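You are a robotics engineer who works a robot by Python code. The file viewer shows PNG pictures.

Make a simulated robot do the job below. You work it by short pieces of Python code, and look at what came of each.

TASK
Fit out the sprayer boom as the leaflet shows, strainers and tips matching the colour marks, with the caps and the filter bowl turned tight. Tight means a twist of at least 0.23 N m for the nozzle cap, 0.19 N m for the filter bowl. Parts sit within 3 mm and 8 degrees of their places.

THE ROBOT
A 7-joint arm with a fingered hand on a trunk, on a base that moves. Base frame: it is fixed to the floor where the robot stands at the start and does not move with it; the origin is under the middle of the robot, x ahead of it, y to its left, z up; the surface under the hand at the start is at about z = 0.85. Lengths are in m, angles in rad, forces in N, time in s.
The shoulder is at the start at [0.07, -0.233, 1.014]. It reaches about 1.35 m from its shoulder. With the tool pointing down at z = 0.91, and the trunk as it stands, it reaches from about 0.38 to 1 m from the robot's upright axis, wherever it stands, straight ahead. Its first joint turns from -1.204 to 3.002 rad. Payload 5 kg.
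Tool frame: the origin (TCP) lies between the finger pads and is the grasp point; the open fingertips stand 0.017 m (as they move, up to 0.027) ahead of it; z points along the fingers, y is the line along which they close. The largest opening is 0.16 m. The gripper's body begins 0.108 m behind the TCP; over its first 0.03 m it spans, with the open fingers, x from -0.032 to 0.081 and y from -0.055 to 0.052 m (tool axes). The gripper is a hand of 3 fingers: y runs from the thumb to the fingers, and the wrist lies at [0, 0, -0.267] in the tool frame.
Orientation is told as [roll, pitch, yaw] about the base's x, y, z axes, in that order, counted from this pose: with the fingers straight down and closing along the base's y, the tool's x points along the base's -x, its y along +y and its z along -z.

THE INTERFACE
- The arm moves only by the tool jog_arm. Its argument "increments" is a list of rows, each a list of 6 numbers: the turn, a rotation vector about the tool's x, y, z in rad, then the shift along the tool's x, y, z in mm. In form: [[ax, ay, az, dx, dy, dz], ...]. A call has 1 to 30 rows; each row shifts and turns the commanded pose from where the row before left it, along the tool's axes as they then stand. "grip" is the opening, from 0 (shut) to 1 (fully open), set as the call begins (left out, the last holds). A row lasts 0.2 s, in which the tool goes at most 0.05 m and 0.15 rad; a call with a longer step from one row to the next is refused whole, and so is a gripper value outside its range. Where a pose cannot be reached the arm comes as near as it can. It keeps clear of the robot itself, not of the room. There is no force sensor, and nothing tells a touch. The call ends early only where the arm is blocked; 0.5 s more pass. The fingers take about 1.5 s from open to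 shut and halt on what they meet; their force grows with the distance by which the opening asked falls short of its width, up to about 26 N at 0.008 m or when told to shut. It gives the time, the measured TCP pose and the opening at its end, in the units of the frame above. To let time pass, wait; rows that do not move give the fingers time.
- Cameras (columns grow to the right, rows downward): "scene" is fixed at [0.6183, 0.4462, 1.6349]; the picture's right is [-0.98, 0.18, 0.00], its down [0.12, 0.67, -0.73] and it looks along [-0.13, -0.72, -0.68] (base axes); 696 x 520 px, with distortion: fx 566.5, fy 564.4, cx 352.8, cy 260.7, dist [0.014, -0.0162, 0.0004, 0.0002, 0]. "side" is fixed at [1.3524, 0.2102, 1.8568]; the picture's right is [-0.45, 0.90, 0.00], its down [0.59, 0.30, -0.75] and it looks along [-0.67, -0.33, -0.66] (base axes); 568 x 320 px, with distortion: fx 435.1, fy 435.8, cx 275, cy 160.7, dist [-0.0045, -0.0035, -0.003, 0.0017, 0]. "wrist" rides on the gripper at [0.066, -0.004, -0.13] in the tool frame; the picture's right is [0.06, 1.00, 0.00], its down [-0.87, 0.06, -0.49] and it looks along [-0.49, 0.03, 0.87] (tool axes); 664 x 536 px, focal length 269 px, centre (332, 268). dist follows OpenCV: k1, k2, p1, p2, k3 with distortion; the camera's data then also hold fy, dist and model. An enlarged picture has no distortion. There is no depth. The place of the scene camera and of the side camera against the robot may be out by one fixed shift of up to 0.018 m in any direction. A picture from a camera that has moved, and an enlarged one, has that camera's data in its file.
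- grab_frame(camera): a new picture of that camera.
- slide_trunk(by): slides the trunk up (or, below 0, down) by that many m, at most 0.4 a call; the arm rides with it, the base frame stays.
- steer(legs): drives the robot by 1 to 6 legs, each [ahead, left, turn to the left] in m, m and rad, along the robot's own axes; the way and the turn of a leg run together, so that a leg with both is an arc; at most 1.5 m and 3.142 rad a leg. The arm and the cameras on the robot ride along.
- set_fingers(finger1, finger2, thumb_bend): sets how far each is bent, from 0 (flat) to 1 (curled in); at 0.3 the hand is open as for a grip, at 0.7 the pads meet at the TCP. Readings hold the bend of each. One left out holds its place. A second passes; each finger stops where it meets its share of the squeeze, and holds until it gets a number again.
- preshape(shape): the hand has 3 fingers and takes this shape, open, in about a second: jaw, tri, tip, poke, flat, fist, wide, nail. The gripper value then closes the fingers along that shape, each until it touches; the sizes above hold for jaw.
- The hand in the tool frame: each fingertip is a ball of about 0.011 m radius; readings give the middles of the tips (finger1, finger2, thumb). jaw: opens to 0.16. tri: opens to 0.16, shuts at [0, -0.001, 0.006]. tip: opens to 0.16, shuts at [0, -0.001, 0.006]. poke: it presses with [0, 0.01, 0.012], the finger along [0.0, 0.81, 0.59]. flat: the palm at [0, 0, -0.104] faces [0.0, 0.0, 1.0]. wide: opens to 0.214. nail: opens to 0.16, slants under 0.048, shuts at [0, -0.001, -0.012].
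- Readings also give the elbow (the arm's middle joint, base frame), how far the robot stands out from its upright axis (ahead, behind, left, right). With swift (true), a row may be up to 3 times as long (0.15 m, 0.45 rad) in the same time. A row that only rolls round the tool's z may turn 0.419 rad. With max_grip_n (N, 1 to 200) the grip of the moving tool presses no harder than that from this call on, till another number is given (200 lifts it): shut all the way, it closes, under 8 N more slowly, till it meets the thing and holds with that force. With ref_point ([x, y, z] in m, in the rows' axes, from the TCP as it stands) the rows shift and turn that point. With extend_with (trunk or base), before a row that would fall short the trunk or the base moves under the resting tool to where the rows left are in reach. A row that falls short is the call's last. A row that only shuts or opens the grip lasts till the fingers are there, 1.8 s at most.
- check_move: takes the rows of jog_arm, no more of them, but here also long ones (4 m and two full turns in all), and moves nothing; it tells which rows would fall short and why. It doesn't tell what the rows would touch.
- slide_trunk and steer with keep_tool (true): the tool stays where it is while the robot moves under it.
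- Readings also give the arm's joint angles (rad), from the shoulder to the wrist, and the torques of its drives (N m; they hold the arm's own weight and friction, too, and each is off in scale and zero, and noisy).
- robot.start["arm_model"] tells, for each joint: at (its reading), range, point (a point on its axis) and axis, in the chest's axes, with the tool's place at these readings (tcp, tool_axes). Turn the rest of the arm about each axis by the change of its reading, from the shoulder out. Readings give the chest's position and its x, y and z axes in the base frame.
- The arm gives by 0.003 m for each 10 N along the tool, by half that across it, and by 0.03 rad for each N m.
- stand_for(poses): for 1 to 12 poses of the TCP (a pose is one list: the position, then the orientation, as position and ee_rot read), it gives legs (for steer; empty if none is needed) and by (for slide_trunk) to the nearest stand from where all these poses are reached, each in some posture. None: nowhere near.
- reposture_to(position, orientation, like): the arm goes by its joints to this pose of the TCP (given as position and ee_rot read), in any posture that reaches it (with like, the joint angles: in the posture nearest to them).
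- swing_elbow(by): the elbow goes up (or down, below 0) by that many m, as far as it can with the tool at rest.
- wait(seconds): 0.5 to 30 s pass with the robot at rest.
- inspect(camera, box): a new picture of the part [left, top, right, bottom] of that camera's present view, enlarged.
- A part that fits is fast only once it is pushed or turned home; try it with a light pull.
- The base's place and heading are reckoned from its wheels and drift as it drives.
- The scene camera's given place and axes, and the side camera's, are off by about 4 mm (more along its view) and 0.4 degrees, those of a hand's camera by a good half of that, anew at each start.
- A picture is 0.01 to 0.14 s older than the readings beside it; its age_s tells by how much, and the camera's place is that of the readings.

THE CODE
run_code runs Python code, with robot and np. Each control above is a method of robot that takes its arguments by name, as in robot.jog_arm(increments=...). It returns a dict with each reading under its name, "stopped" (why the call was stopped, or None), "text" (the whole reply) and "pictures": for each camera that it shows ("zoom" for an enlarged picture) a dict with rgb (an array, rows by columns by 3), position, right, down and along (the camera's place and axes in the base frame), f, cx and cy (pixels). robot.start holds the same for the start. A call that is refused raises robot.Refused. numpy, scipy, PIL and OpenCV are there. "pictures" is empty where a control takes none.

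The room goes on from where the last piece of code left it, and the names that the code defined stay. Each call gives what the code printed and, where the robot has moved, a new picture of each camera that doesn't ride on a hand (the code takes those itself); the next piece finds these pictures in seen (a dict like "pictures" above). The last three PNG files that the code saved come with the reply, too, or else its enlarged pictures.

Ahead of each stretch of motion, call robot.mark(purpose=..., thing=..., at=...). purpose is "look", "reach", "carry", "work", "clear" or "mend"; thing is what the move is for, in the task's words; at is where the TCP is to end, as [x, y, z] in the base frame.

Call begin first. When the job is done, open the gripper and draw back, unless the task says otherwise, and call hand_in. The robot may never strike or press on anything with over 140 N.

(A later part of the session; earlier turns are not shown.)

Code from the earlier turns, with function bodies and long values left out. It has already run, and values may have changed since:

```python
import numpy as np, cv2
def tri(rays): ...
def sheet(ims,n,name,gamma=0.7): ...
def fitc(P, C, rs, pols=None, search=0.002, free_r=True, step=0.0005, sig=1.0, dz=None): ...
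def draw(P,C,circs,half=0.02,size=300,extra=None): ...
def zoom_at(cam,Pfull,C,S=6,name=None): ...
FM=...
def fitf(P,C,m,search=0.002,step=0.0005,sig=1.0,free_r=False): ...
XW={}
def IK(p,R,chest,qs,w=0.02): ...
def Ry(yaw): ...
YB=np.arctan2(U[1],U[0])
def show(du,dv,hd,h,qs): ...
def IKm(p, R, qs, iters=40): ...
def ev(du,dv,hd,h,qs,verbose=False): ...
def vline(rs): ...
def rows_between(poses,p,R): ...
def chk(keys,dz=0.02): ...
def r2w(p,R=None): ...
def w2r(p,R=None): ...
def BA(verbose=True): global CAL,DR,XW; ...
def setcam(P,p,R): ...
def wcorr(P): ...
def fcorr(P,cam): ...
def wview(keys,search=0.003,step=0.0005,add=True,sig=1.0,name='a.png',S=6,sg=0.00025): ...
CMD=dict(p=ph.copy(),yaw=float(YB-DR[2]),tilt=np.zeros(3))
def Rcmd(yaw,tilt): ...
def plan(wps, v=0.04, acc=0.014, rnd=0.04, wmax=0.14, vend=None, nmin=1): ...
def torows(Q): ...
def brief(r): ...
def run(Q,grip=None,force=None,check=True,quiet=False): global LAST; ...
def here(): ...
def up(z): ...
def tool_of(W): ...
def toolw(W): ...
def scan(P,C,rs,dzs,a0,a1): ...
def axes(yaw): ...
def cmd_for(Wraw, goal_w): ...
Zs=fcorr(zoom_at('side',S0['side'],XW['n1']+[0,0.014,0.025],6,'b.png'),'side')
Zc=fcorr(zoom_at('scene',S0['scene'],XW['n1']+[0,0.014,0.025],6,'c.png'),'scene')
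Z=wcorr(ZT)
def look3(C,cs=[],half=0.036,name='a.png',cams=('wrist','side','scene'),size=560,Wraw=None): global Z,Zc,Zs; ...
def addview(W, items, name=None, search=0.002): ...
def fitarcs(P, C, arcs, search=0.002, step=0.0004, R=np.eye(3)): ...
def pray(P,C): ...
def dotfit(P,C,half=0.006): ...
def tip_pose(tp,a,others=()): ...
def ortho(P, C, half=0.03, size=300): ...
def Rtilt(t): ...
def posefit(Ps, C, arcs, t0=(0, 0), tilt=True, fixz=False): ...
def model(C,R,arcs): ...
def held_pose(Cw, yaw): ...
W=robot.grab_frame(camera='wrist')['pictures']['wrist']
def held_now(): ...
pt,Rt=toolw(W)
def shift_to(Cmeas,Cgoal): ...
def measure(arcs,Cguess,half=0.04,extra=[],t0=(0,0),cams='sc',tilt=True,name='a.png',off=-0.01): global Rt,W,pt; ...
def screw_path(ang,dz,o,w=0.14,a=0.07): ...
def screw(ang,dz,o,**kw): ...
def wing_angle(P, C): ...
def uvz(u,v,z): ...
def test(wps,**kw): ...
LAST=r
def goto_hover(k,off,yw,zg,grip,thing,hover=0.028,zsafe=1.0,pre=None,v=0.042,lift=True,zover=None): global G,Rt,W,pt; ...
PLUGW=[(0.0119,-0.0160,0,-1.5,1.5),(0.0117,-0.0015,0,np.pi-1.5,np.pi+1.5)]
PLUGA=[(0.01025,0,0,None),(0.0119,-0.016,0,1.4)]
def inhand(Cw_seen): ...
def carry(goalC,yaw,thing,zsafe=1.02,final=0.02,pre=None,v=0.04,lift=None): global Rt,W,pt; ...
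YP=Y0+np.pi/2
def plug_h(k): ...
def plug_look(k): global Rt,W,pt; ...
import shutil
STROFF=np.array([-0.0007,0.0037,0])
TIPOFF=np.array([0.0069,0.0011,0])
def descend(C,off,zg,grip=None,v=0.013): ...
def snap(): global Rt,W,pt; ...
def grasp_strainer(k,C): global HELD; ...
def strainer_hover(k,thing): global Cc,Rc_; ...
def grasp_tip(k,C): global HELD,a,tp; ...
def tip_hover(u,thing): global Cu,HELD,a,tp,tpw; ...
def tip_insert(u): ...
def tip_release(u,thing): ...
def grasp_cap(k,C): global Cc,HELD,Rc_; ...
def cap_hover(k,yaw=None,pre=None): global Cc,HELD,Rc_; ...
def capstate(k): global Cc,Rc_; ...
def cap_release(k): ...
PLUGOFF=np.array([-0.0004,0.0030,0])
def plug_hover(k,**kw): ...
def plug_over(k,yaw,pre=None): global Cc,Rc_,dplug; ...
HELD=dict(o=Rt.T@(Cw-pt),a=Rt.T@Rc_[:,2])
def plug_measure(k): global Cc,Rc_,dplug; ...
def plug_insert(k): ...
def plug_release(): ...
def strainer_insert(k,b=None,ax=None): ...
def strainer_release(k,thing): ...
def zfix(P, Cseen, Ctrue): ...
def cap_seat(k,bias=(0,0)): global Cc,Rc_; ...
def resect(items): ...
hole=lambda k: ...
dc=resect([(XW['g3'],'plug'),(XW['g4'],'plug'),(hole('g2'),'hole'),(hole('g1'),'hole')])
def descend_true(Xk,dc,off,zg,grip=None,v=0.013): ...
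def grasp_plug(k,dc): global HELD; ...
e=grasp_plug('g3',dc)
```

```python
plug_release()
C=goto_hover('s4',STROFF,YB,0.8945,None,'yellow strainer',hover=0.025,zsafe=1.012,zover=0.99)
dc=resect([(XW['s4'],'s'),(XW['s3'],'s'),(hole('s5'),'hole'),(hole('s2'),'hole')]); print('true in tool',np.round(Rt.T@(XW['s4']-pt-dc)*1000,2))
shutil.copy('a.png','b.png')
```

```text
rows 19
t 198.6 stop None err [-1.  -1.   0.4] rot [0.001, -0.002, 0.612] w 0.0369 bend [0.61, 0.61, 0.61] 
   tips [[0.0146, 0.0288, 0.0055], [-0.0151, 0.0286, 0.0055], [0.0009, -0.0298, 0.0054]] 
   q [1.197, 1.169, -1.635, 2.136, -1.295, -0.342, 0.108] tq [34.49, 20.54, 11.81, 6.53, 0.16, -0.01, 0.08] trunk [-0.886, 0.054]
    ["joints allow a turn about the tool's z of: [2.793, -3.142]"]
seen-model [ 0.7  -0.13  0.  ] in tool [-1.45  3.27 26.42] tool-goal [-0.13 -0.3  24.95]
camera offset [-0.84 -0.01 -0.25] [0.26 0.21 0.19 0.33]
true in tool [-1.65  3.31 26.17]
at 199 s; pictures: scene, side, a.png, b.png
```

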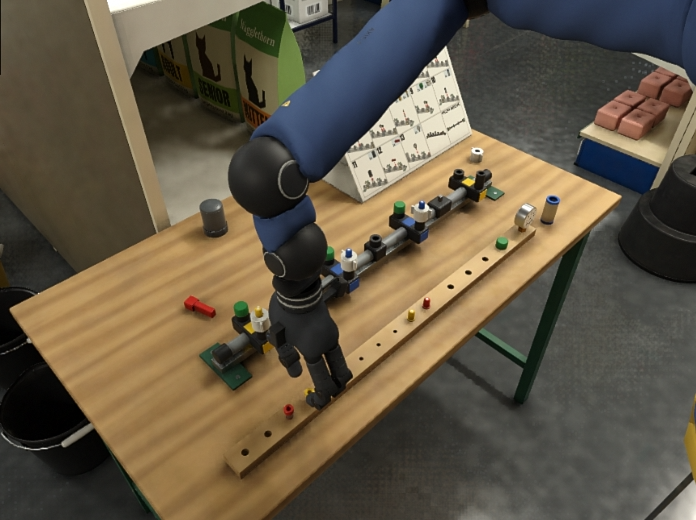

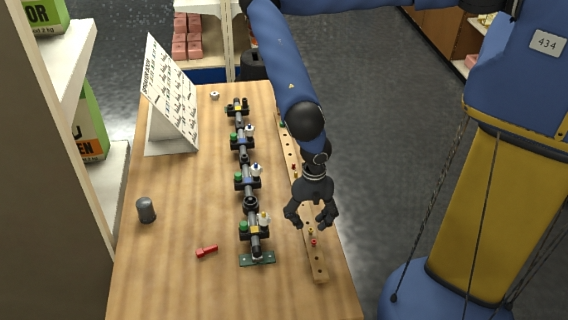

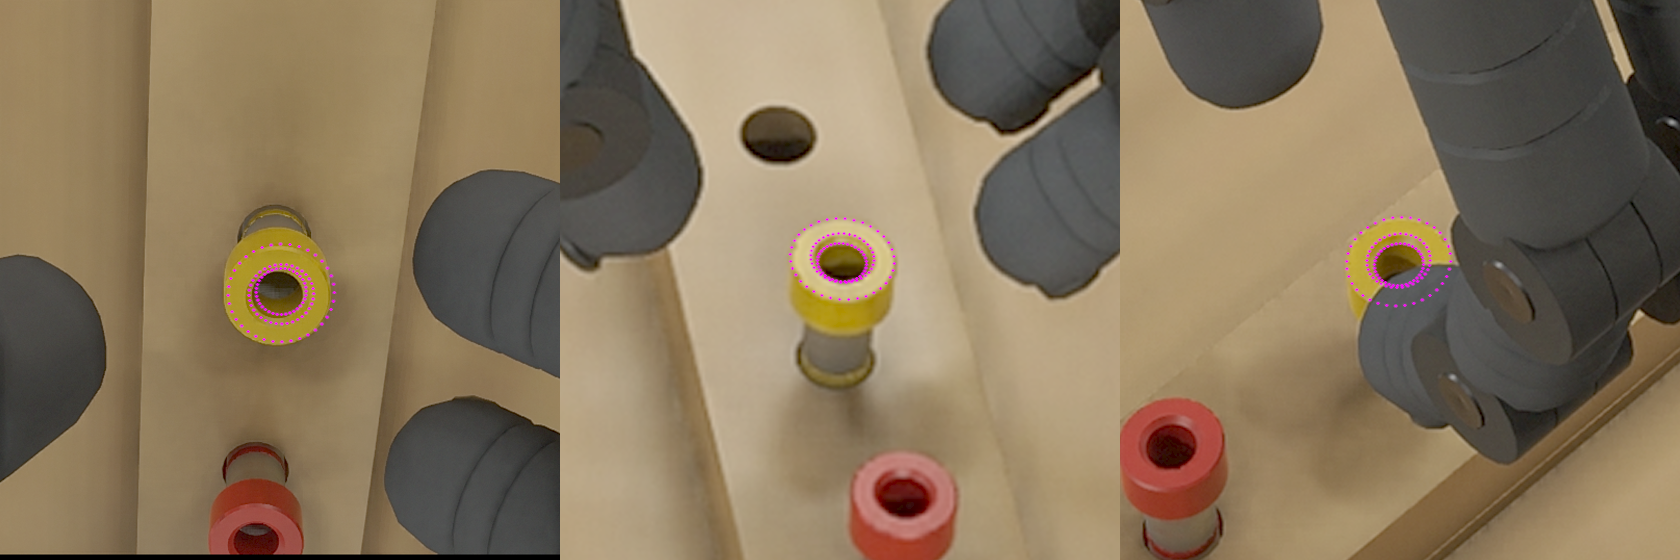

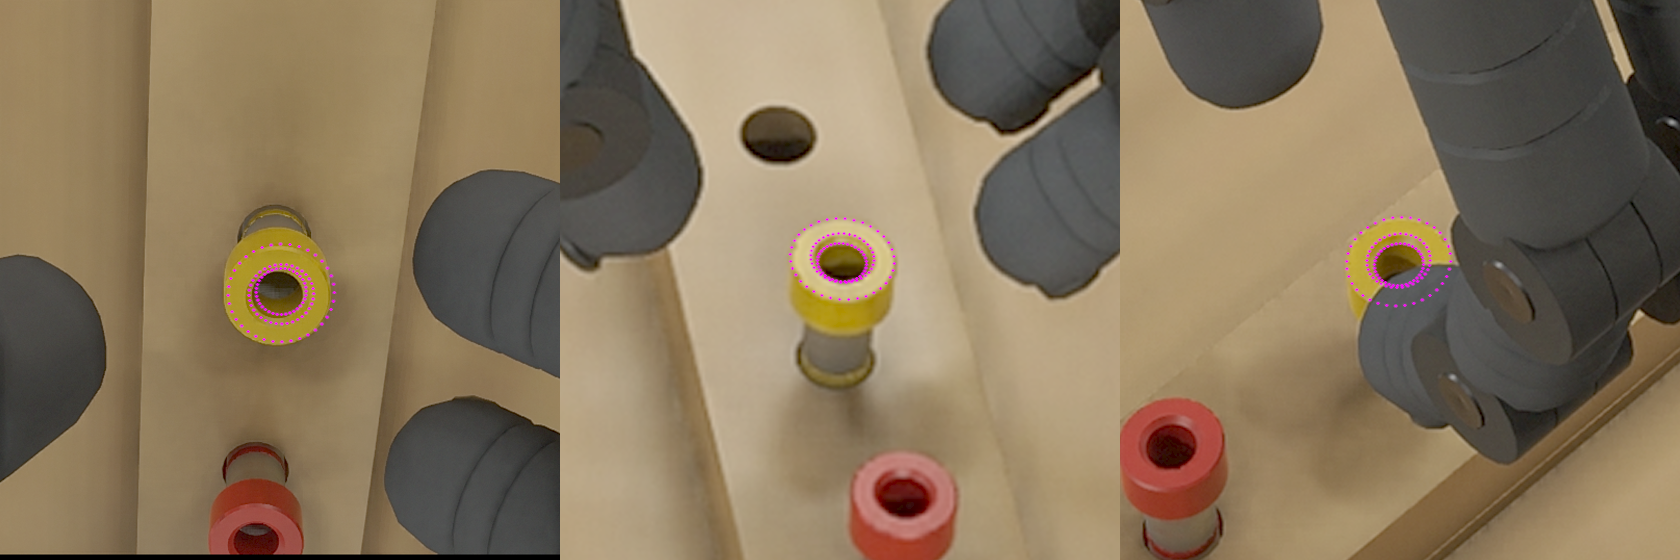

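```python
grasp_strainer('s4',C); shutil.copy('a.png','b.png')
if np.linalg.norm((HELD['o']-STROFF)[:2])<0.0018 and LAST['width']<0.004: strainer_hover('n4','yellow strainer')
```

```text
corr [0.83 0.18] zerr 0.2
t 199.9 stop None err [-0.3 -1.6  0.6] rot [0.001, -0.002, 0.612] w 0.0198 bend [0.66, 0.66, 0.66] 
   tips [[0.0154, 0.0197, 0.0048], [-0.0147, 0.0202, 0.0061], [-0.0003, -0.0176, 0.0032]] 
   q [1.18, 1.157, -1.667, 2.105, -1.246, -0.367, 0.08] tq [35.37, 21.0, 11.52, 5.99, 0.34, -0.11, 0.1] trunk [-0.886, 0.054]
    ["joints allow a turn about the tool's z of: [2.967, -2.967]"]
t 201.0 stop None err [-0.2 -1.6  0.8] rot [0.001, -0.004, 0.612] w 0.0027 bend [0.69, 0.69, 0.7] 
   tips [[0.015, 0.012, 0.0062], [-0.0147, 0.012, 0.0057], [-0.0002, -0.0121, 0.005]] 
   q [1.18, 1.157, -1.667, 2.105, -1.246, -0.367, 0.08] tq [34.25, 20.21, 11.83, 6.72, 0.17, 0.03, 0.14] trunk [-0.886, 0.054]
    ["joints allow a turn about the tool's z of: [2.967, -2.967]"]
wrist [-0.24  3.07  0.  ] side [1.15 1.79 0.  ] in tool [-1.46  5.48  2.78]
at 201 s; pictures: scene, side, a.png, b.png
```

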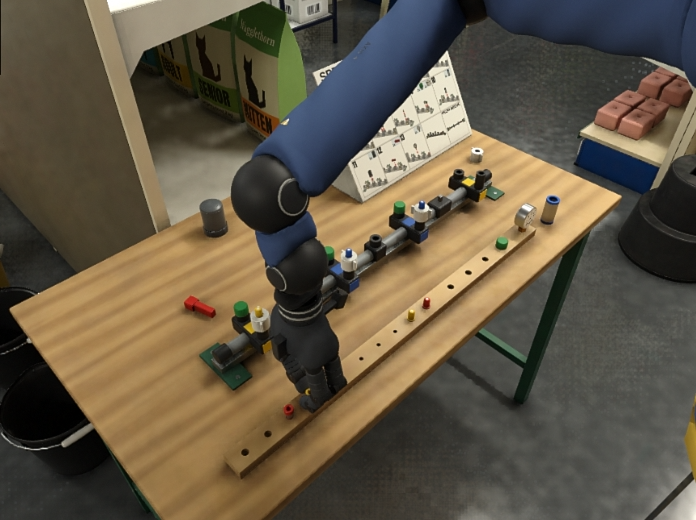

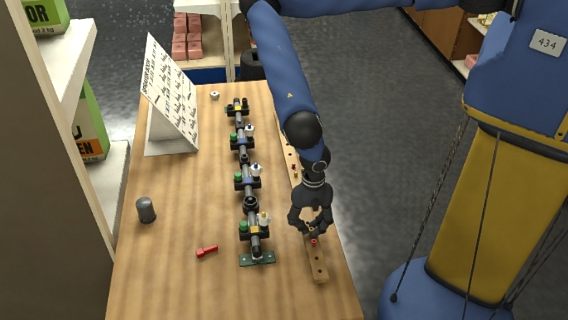

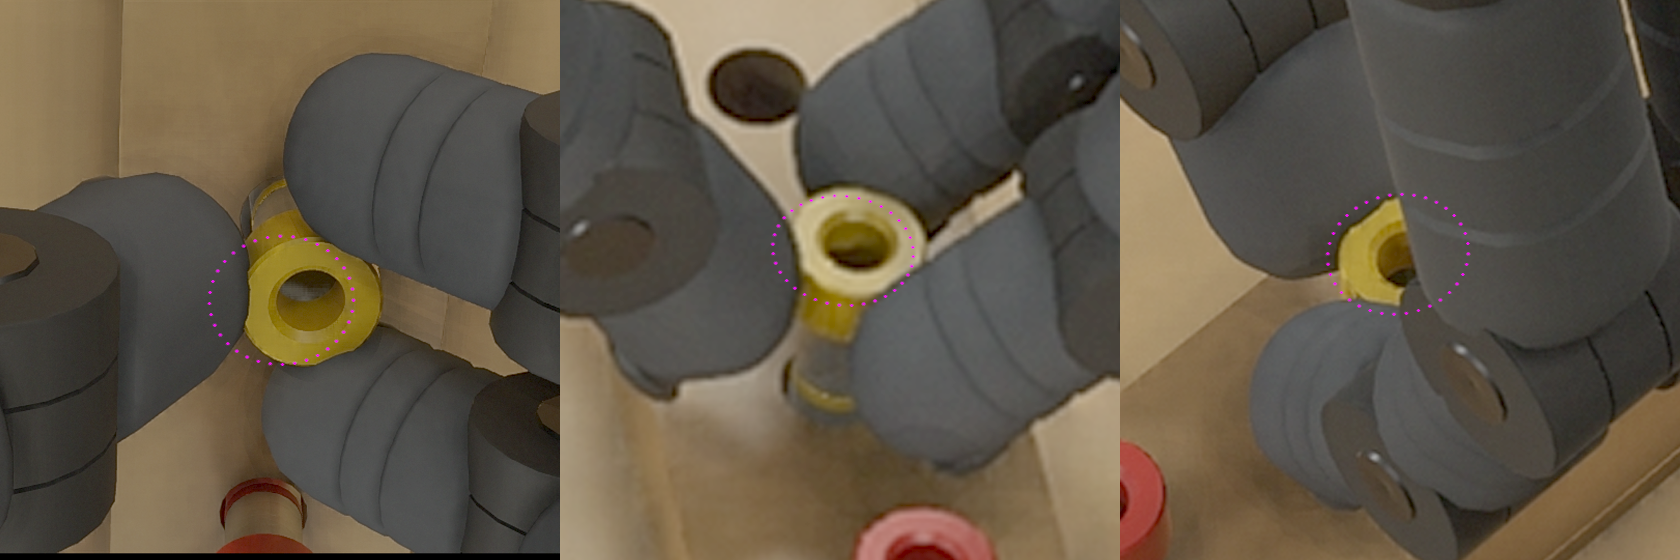

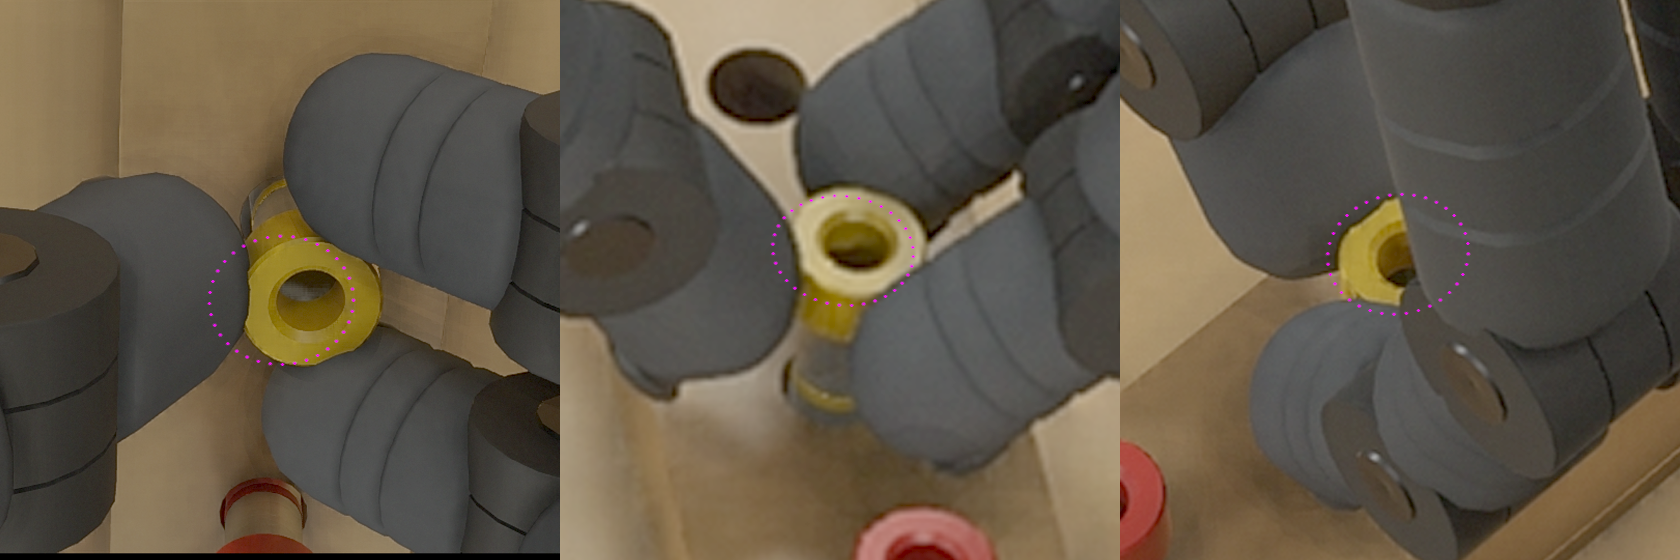

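```python
a=np.array([0.005,0.058,-1.]); HELD['a']=a/np.linalg.norm(a); HELD['o']=np.array([-0.0009,0.0053,0.0015])
strainer_hover('n4','yellow strainer')
```

```text
rows 23
t 206.8 stop None err [-1.3 -2.5 -1.6] rot [0.054, 0.004, 0.608] w 0.0 bend [0.69, 0.69, 0.7] 
   tips [[0.0147, 0.0119, 0.0073], [-0.0153, 0.0117, 0.0073], [-0.0012, -0.0109, 0.0057]] 
   q [1.216, 2.002, -1.723, 1.682, -1.131, 0.108, -1.126] tq [-7.17, 29.62, 13.29, -2.08, -0.21, 0.12, 0.15] trunk [-0.886, 0.054]
    ["joints allow a turn about the tool's z of: [4.189, -1.92]"]
pred [-0.  -1.1 54.4] tri [-0.9 -1.5 55.4] 0.61
top [-0.7 -1.8 55.4] end [-1.7 -1.6 19.4] axis [ 0.0276 -0.0045  0.9996]
at 207 s; pictures: scene, side, a.png
```

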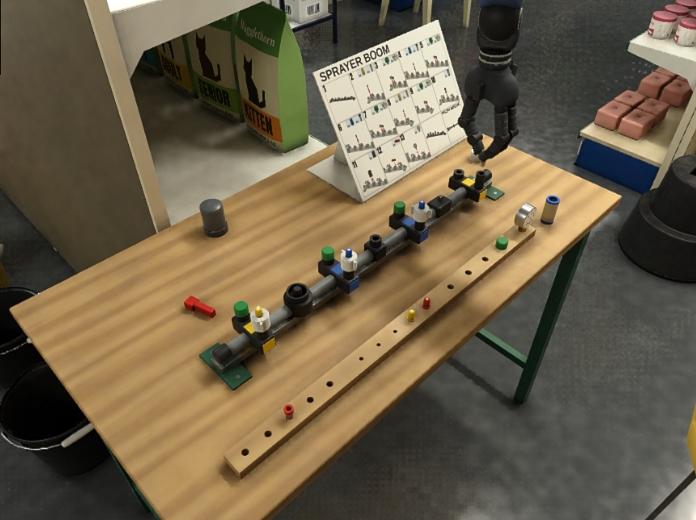

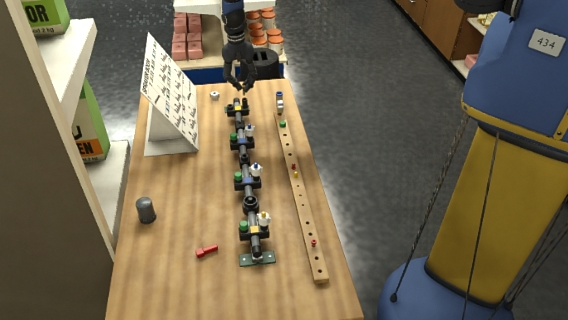

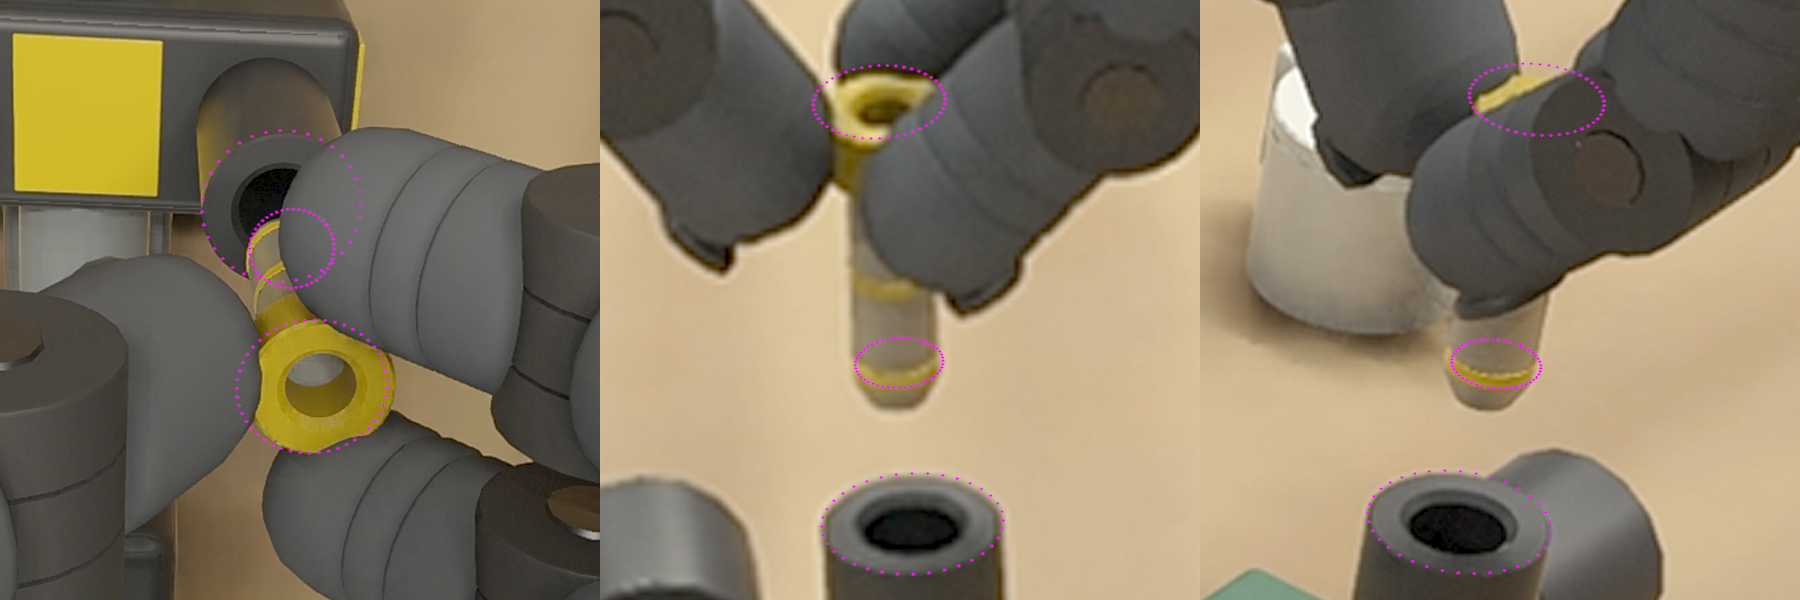

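```python
import inspect as _i
print(CMD, here())
print({k:np.round(v,4) for k,v in XW.items()})
```

```text
{'p': array([ 0.1693, -0.5368,  0.9983]), 'yaw': 0.6059286107022188, 'tilt': array([0.0448, 0.0371, 0.    ])} [ 0.1693 -0.5368  0.9983  0.6059  0.0448  0.0371  0.    ]
{'c1': array([0.7802, 0.0032, 0.8768]), 'c2': array([ 0.6979, -0.3813,  0.8768]), 'c3': array([ 0.8512, -0.488 ,  0.8768]), 'c4': array([ 0.1031, -0.7104,  0.8767]), 'g1': array([ 0.3055, -0.2725,  0.8865]), 'g2': array([ 0.2603, -0.3037,  0.8866]), 'g3': array([ 0.2151, -0.3349,  0.8866]), 'g4': array([ 0.1697, -0.3662,  0.8866]), 'gs': array([ 0.4301, -0.381 ,  0.9191]), 'n1': array([ 0.6612, -0.1874,  0.9411]), 'n2': array([ 0.4965, -0.3011,  0.9411]), 'n3': array([ 0.3318, -0.4148,  0.9411]), 'n4': array([ 0.1672, -0.5285,  0.9411]), 'p1': array([ 0.6932, -0.2336,  0.9169]), 'p2': array([ 0.5284, -0.3473,  0.917 ]), 'p3': array([ 0.3637, -0.461 ,  0.917 ]), 'p4': array([ 0.199 , -0.5746,  0.917 ]), 's1': array([0.7014, 0.0009, 0.8931]), 's2': array([ 0.6669, -0.023 ,  0.8931]), 's3': array([ 0.6322, -0.0469,  0.893 ]), 's4': array([ 0.5976, -0.0709,  0.893 ]), 's5': array([ 0.563 , -0.0947,  0.8931]), 't1': array([ 0.5036, -0.1356,  0.892 ]), 't2': array([ 0.4692, -0.1594,  0.8919]), 't3': array([ 0.4346, -0.1833,  0.8919]), 't4': array([ 0.4   , -0.2072,  0.8919]), 't5': array([ 0.3655, -0.231 ,  0.8918]), 'u1': array([ 0.6613, -0.1874,  0.949 ]), 'c0': array([ 0.7826, -0.0549,  0.8768]), 'cH': array([ 0.6629, -0.1881,  1.005 ]), 'u2': array([ 0.4962, -0.3019,  0.9491]), 'u3': array([ 0.3319, -0.4145,  0.9491])}
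at 207 s; pictures: none, as the robot has not moved
```

```python
strainer_insert('n4', XW['n4']+np.array([-0.0011,-0.0013,0.0185]), np.array([0,0,1.]))
```

```text
t 208.3 stop None err [ 0.7 -0.9 -0.3] rot [0.059, 0.004, 0.609] w 0.0 bend [0.69, 0.69, 0.7] 
   tips [[0.0147, 0.0119, 0.0073], [-0.0153, 0.0117, 0.0073], [-0.0012, -0.0109, 0.0057]] 
   q [1.223, 1.963, -1.805, 1.656, -1.059, 0.101, -1.119] tq [-6.14, 26.88, 11.39, -2.46, 0.27, 0.21, 0.21] trunk [-0.886, 0.054]
    ["joints allow a turn about the tool's z of: [4.189, -1.92]"]
at 208 s; pictures: scene, side, a.png
```

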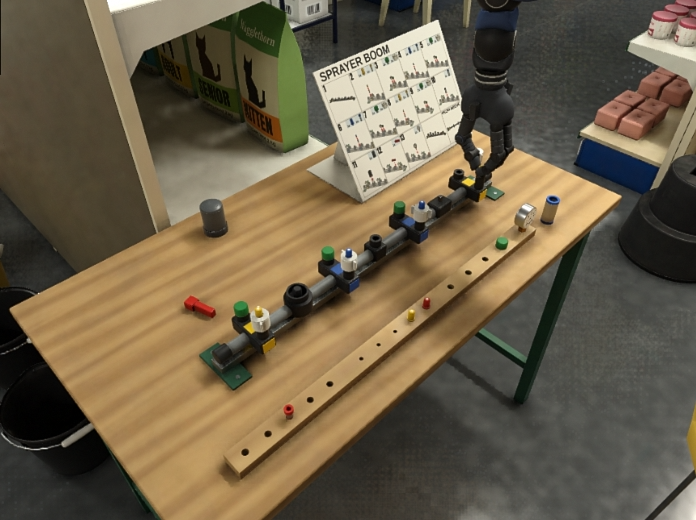

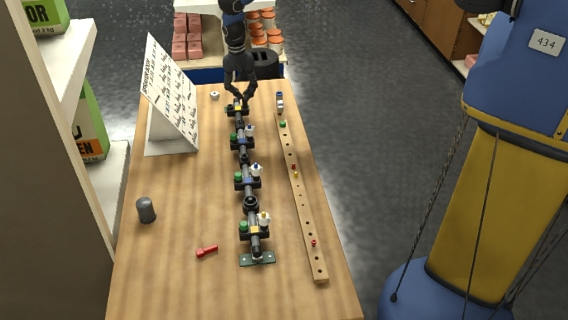

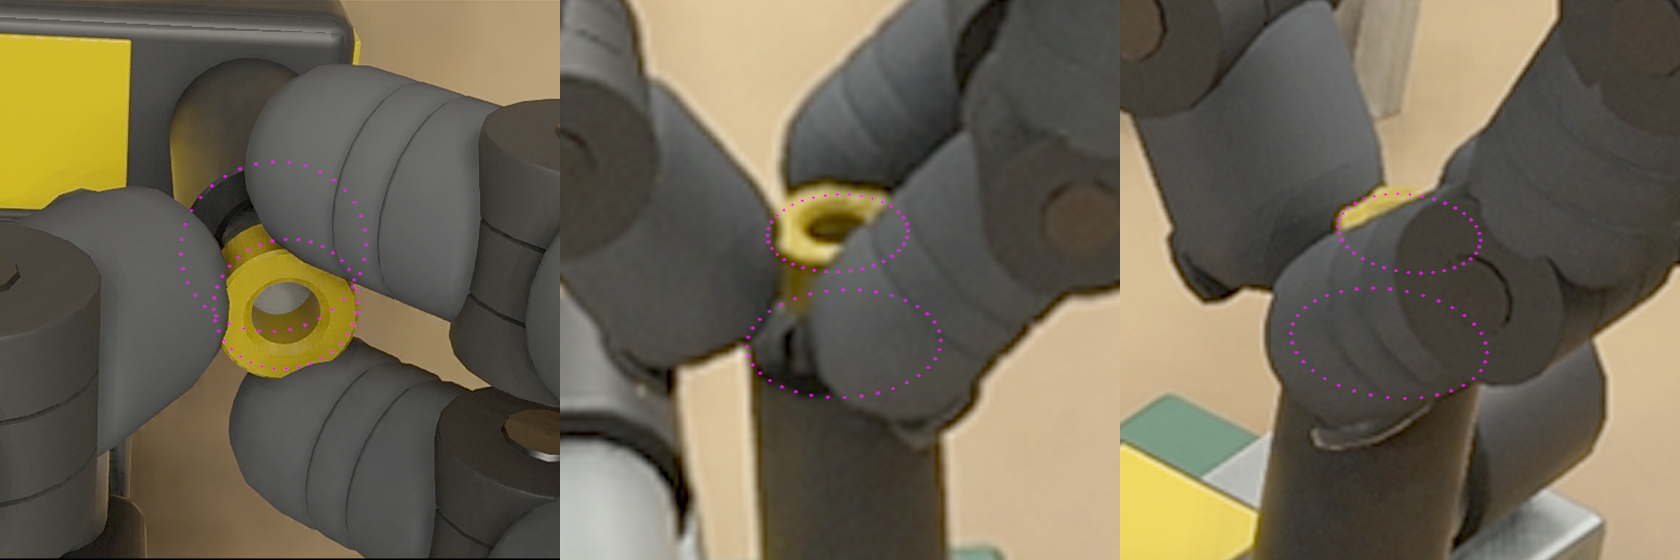

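```python
print(strainer_release('n4','yellow strainer'))
```

```text
t 209.4 stop None err [ 0.7 -1.2 -0.8] rot [0.059, 0.004, 0.609] w 0.0234 bend [0.64, 0.64, 0.65] 
   tips [[0.0159, 0.0224, 0.0059], [-0.0152, 0.0215, 0.0055], [-0.0001, -0.023, 0.0051]] 
   q [1.223, 1.963, -1.806, 1.655, -1.058, 0.101, -1.117] tq [-5.93, 27.4, 11.1, -2.49, -0.1, 0.19, 0.22] trunk [-0.886, 0.054]
    ["joints allow a turn about the tool's z of: [4.189, -1.92]"]
seat: side [0.  0.4 8. ] tri [-0.   0.3  7.9] 0.08
0.00037710974601591195
at 209 s; pictures: scene, side, b.png
```

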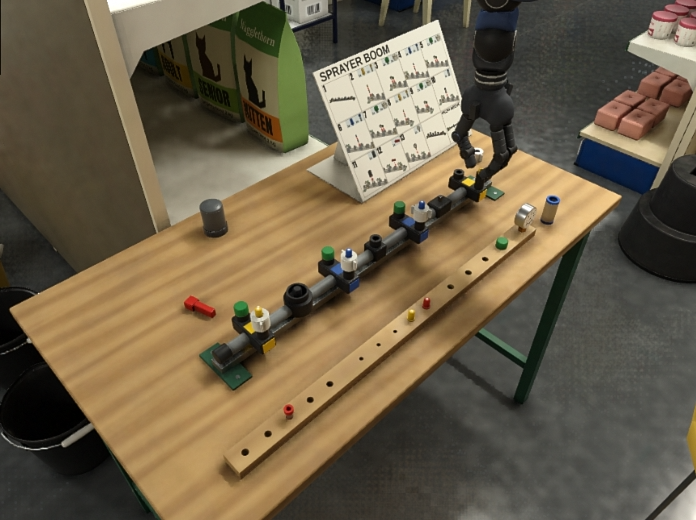

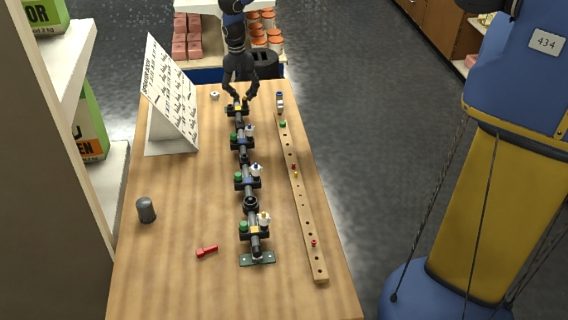

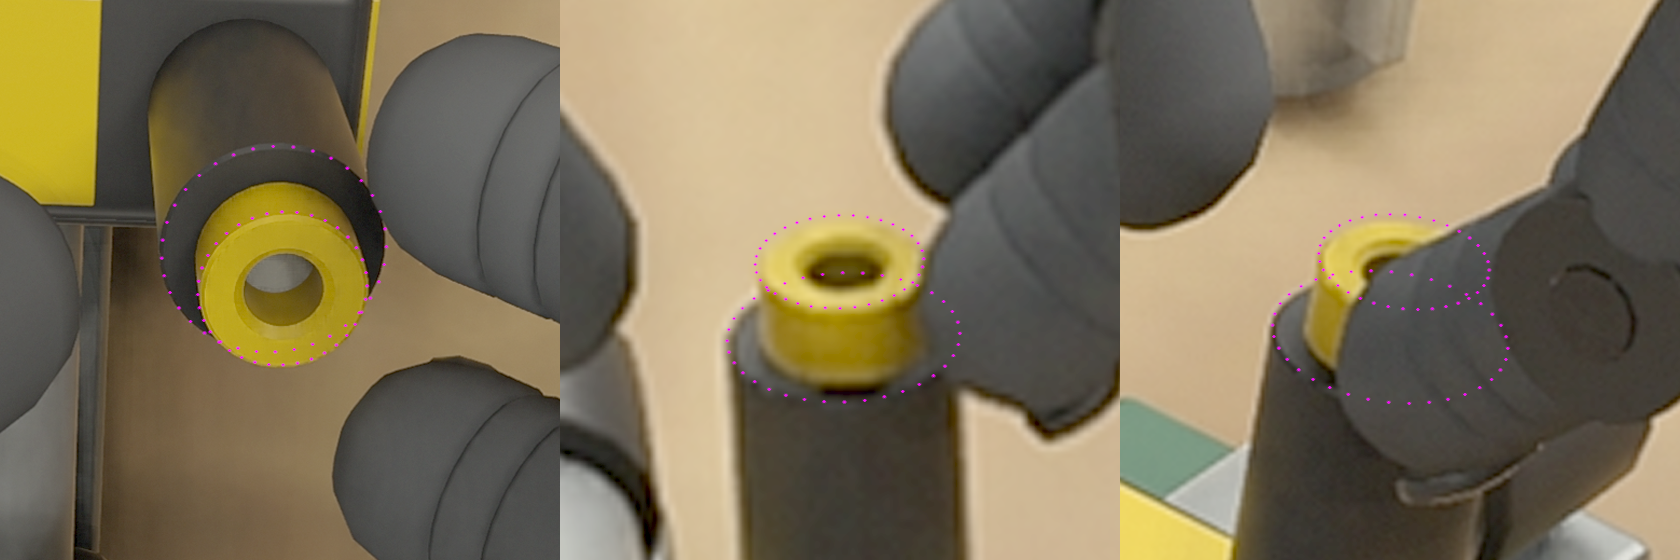

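```python
C=goto_hover('t4',TIPOFF,YB,0.8895,None,'yellow tip',hover=0.024,zsafe=1.0)
```

```text
rows 17
t 213.9 stop None err [-0.4 -0.5 -0. ] rot [0.004, -0.001, 0.609] w 0.0233 bend [0.64, 0.64, 0.65] 
   tips [[0.0159, 0.0224, 0.0059], [-0.0152, 0.0215, 0.0055], [-0.0001, -0.023, 0.0051]] 
   q [1.131, 1.62, -1.738, 2.234, -1.061, -0.344, -0.29] tq [11.68, 28.67, 9.98, 6.53, 0.21, 0.08, 0.18] trunk [-0.886, 0.054]
    ["joints allow a turn about the tool's z of: [3.316, -2.618]"]
seen-model [-0.7  -0.42  0.  ] in tool [ 6.26  0.39 20.32] tool-goal [-1.6  -0.29 22.71]
at 214 s; pictures: scene, side, a.png
```

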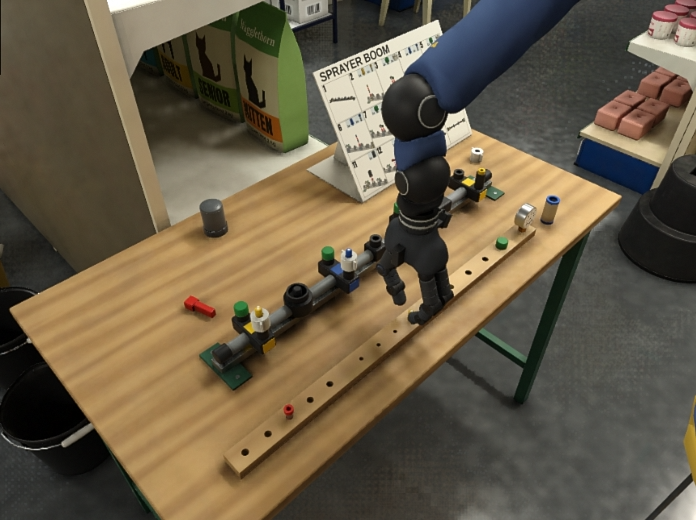

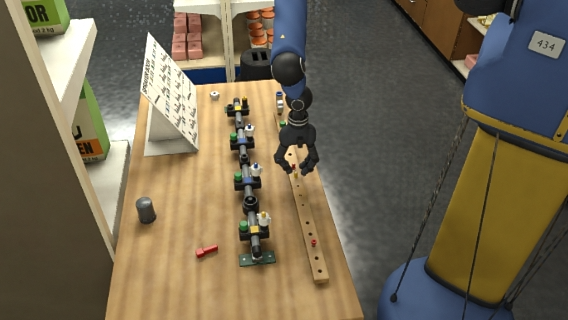

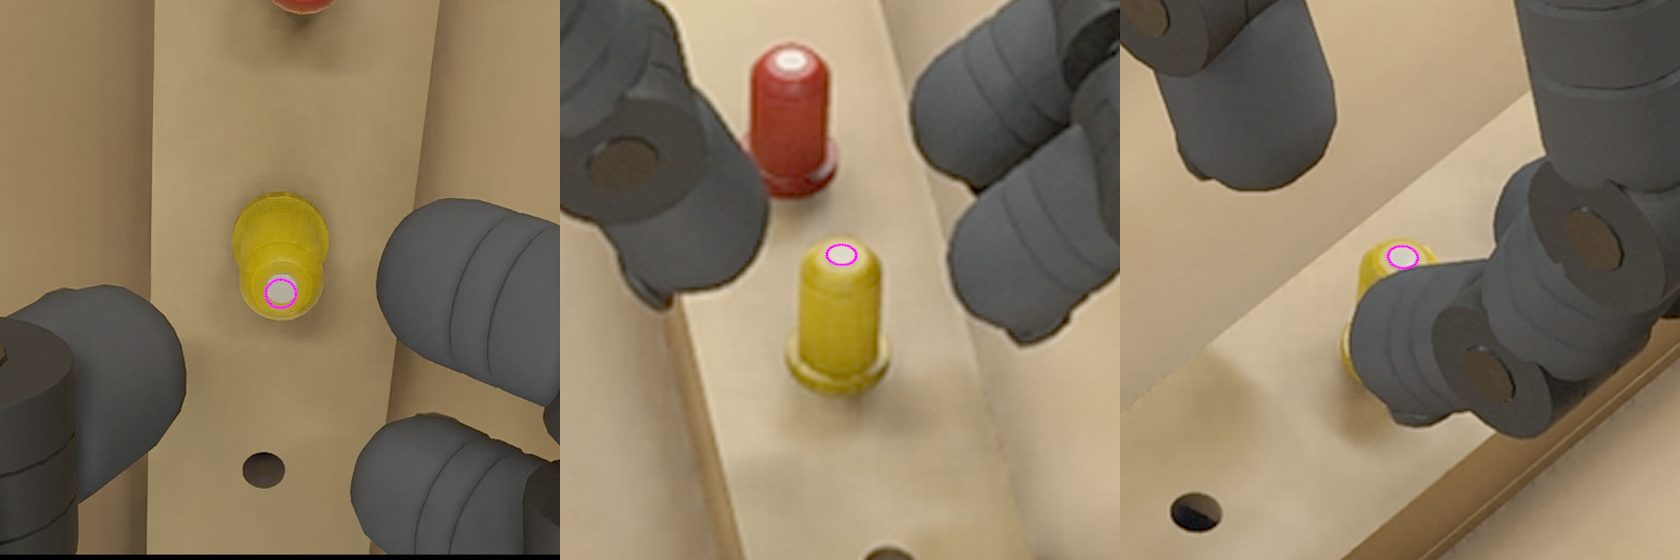

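```python
grasp_tip('t4',C)
```

```text
corr [ 0.89 -0.12] zerr -0.6
t 214.9 stop None err [-1.   0.4 -1.2] rot [0.004, 0.001, 0.609] w 0.0233 bend [0.64, 0.64, 0.65] 
   tips [[0.0159, 0.0224, 0.0059], [-0.0152, 0.0215, 0.0055], [-0.0001, -0.023, 0.0051]] 
   q [1.087, 1.587, -1.759, 2.194, -0.995, -0.368, -0.316] tq [13.65, 31.19, 9.14, 6.58, 0.22, -0.06, 0.05] trunk [-0.89, 0.05]
    ["joints allow a turn about the tool's z of: [3.316, -2.618]"]
before closing [ 6.6  1.  -1.7]
t 216.2 stop None err [-1.   0.1 -0.8] rot [0.004, 0.001, 0.609] w 0.0019 bend [0.67, 0.71, 0.7] 
   tips [[0.0158, 0.0155, 0.0071], [-0.0141, 0.0096, 0.0055], [0.0002, -0.0103, 0.005]] 
   q [1.087, 1.587, -1.759, 2.194, -0.995, -0.368, -0.316] tq [13.37, 30.22, 9.45, 6.32, -0.08, 0.26, 0.15] trunk [-0.89, 0.05]
    ["joints allow a turn about the tool's z of: [3.316, -2.618]"]
dot tri err [0. 0.] dz 0.0008379283443877839
moved [-0.77  1.36 -0.84] axis [ 0.0042  0.0547 -0.9985] in tool [ 6.77  2.89 -2.22]
at 216 s; pictures: scene, side, a.png
```

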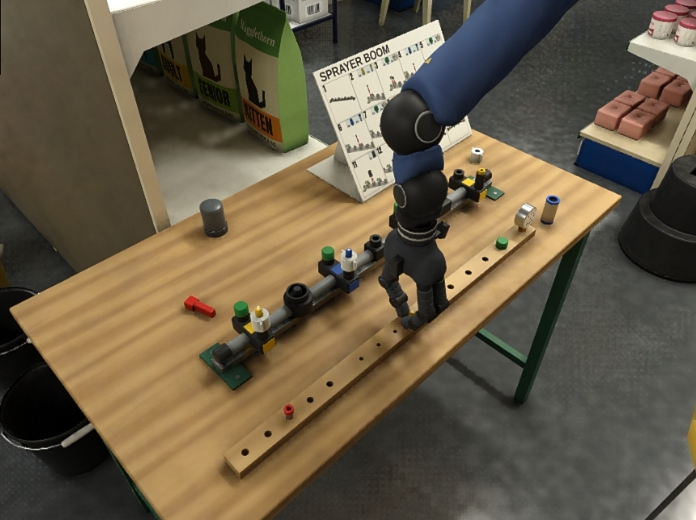

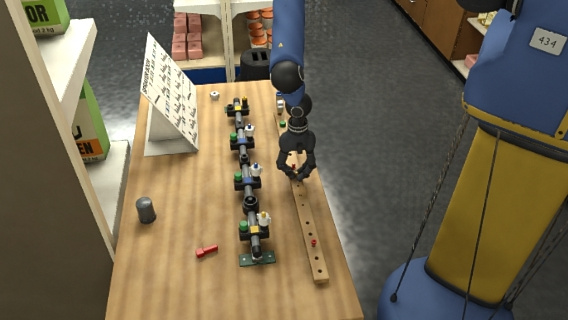

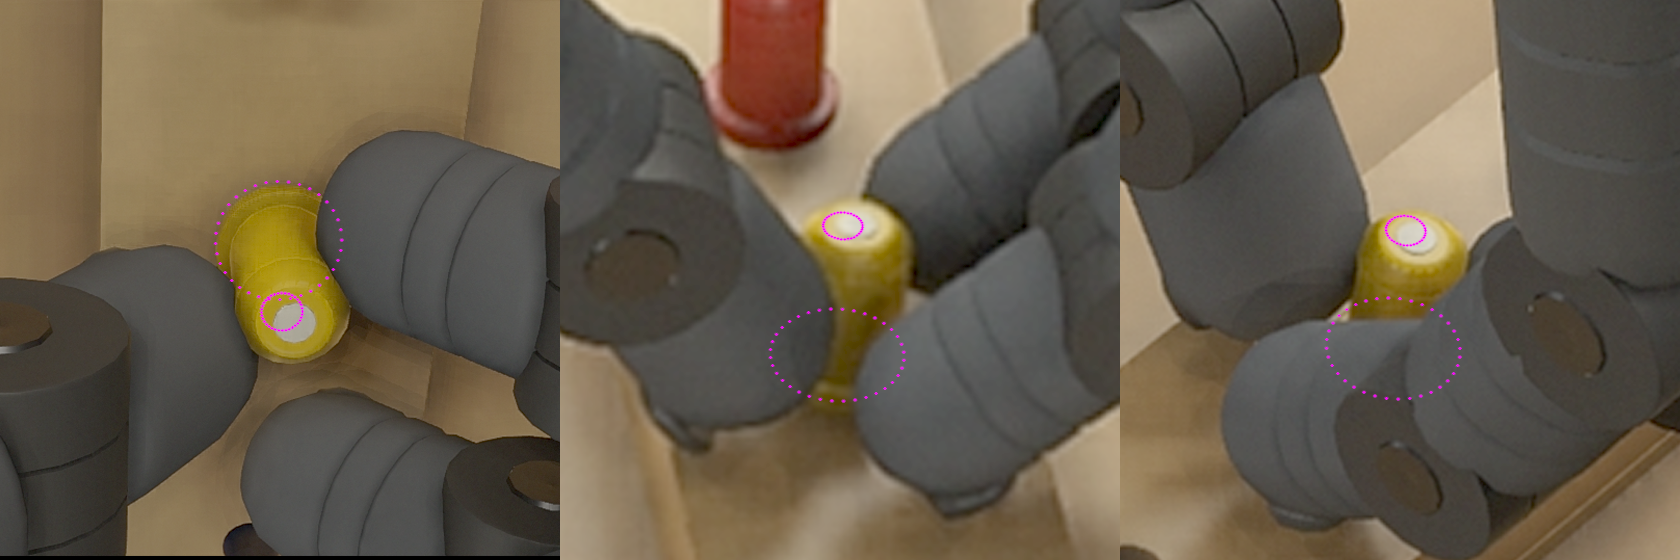

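```python
tip_hover('u4','yellow tip')
```

```text
rows 17
t 220.5 stop None err [-0.7 -0.8 -0.3] rot [0.061, 0.003, 0.612] w 0.002 bend [0.68, 0.71, 0.7] 
   tips [[0.0147, 0.0151, 0.0059], [-0.0144, 0.0086, 0.0048], [0.0002, -0.0103, 0.005]] 
   q [1.143, 1.984, -1.716, 1.693, -1.072, 0.122, -1.094] tq [-5.78, 34.47, 12.0, -2.15, -0.21, -0.09, 0.27] trunk [-0.89, 0.05]
    ["joints allow a turn about the tool's z of: [4.189, -1.92]"]
dot tri err [0.0026 0.0027 0.0043] dz 0.003526760835341425
axis [-0.0282 -0.0162  0.9995] spigot(tri) [ 2.1 -1.2 15.7] spigot(wrist) [-0.3  0.1 15.7]
at 221 s; pictures: scene, side, a.png
```

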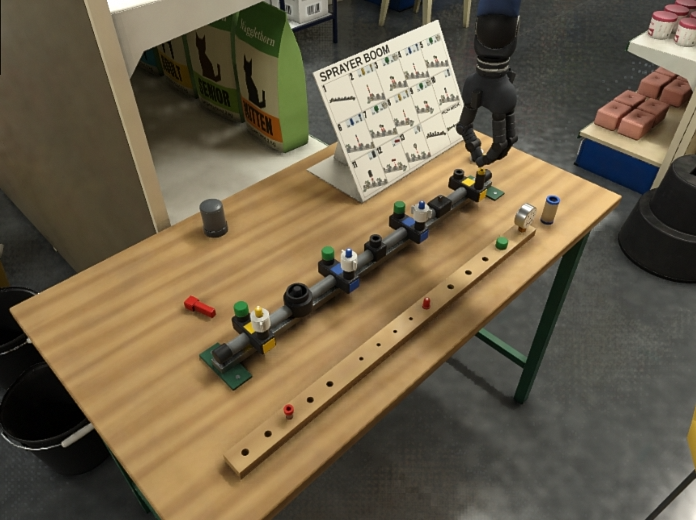

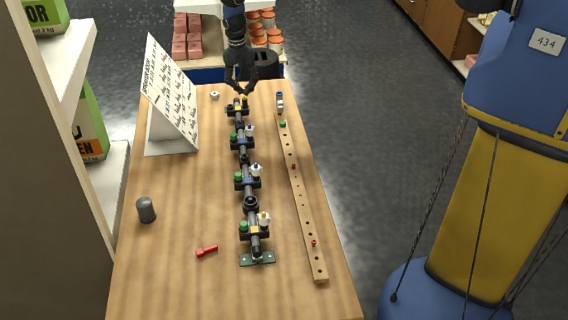

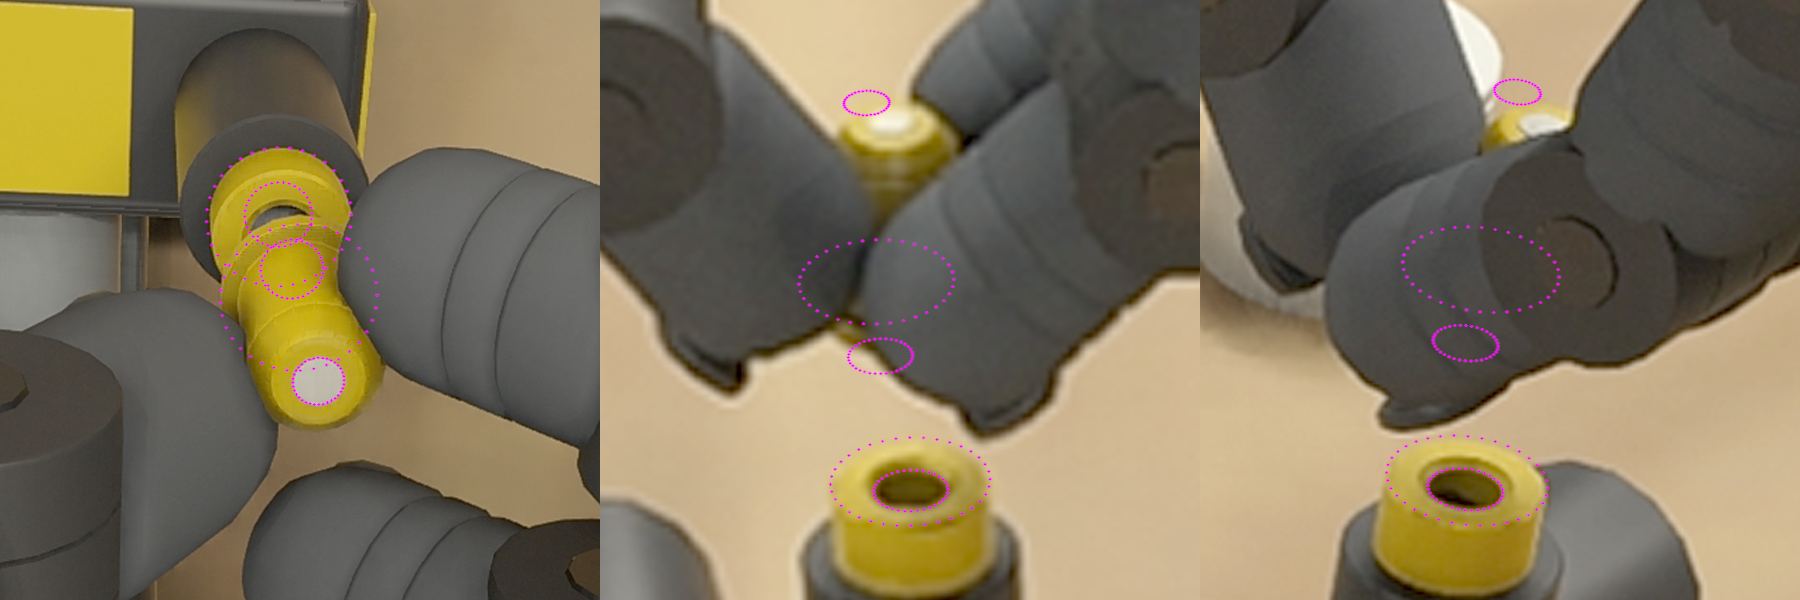

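```python
tp=pt+Rt@HELD['o']; a=np.array([0,0,1.])
tp,a,tpw=tip_pose(tp,a,[Zs]); Cu,_,_=fitf(Z,XW['u4'],FM['s'])
u='u4'
print('tp',np.round((tp-XW[u])*1000,1),'tpw-Cu',np.round((tpw-Cu)*1000,1),'Cu-XW',np.round((Cu-XW[u])*1000,1))
print('axis',a,'spigot(tri)',np.round((tp-a*0.026-XW[u])*1000,1),'spigot(wrist)',np.round((tpw-a*0.026-Cu)*1000,1))
sheet([draw(P,XW[u]+up(0.026),[(t_,.0021),(t_-a*0.019,.0072),(t_-a*0.027,.003),(c_,.0075),(c_-up(.001),.0035)],0.022,900) for P,t_,c_ in ((Z,tpw,Cu),(Zs,tp,XW[u]),(Zc,tp,XW[u]))],3,'a.png',0.7)
```

```text
dot tri err [0. 0.] dz 0.0008324098991800977
tp [-0.5 -0.4 39. ] tpw-Cu [-0.2  0.6 39. ] Cu-XW [-0.3 -1.   0. ]
axis [-0.0178 -0.0043  0.9998] spigot(tri) [ 0.  -0.3 13. ] spigot(wrist) [ 0.3  0.8 13. ]
at 221 s; pictures: none, as the robot has not moved
```

View /tmp/a.png

```text
The path /tmp/a.png does not exist. Please provide a valid path.
```

```python
import os; print(os.getcwd())
sheet([draw(P,XW[u]+up(0.026),[(t_,.0021),(t_-a*0.019,.0072),(t_-a*0.027,.003),(c_,.0075),(c_-up(.001),.0035)],0.022,800) for P,t_,c_ in ((Z,tpw,Cu),(Zs,tp,XW[u]))],2,'b.png',0.7)
```

```text
/workdir/runs/start0
at 221 s; pictures: b.png
```

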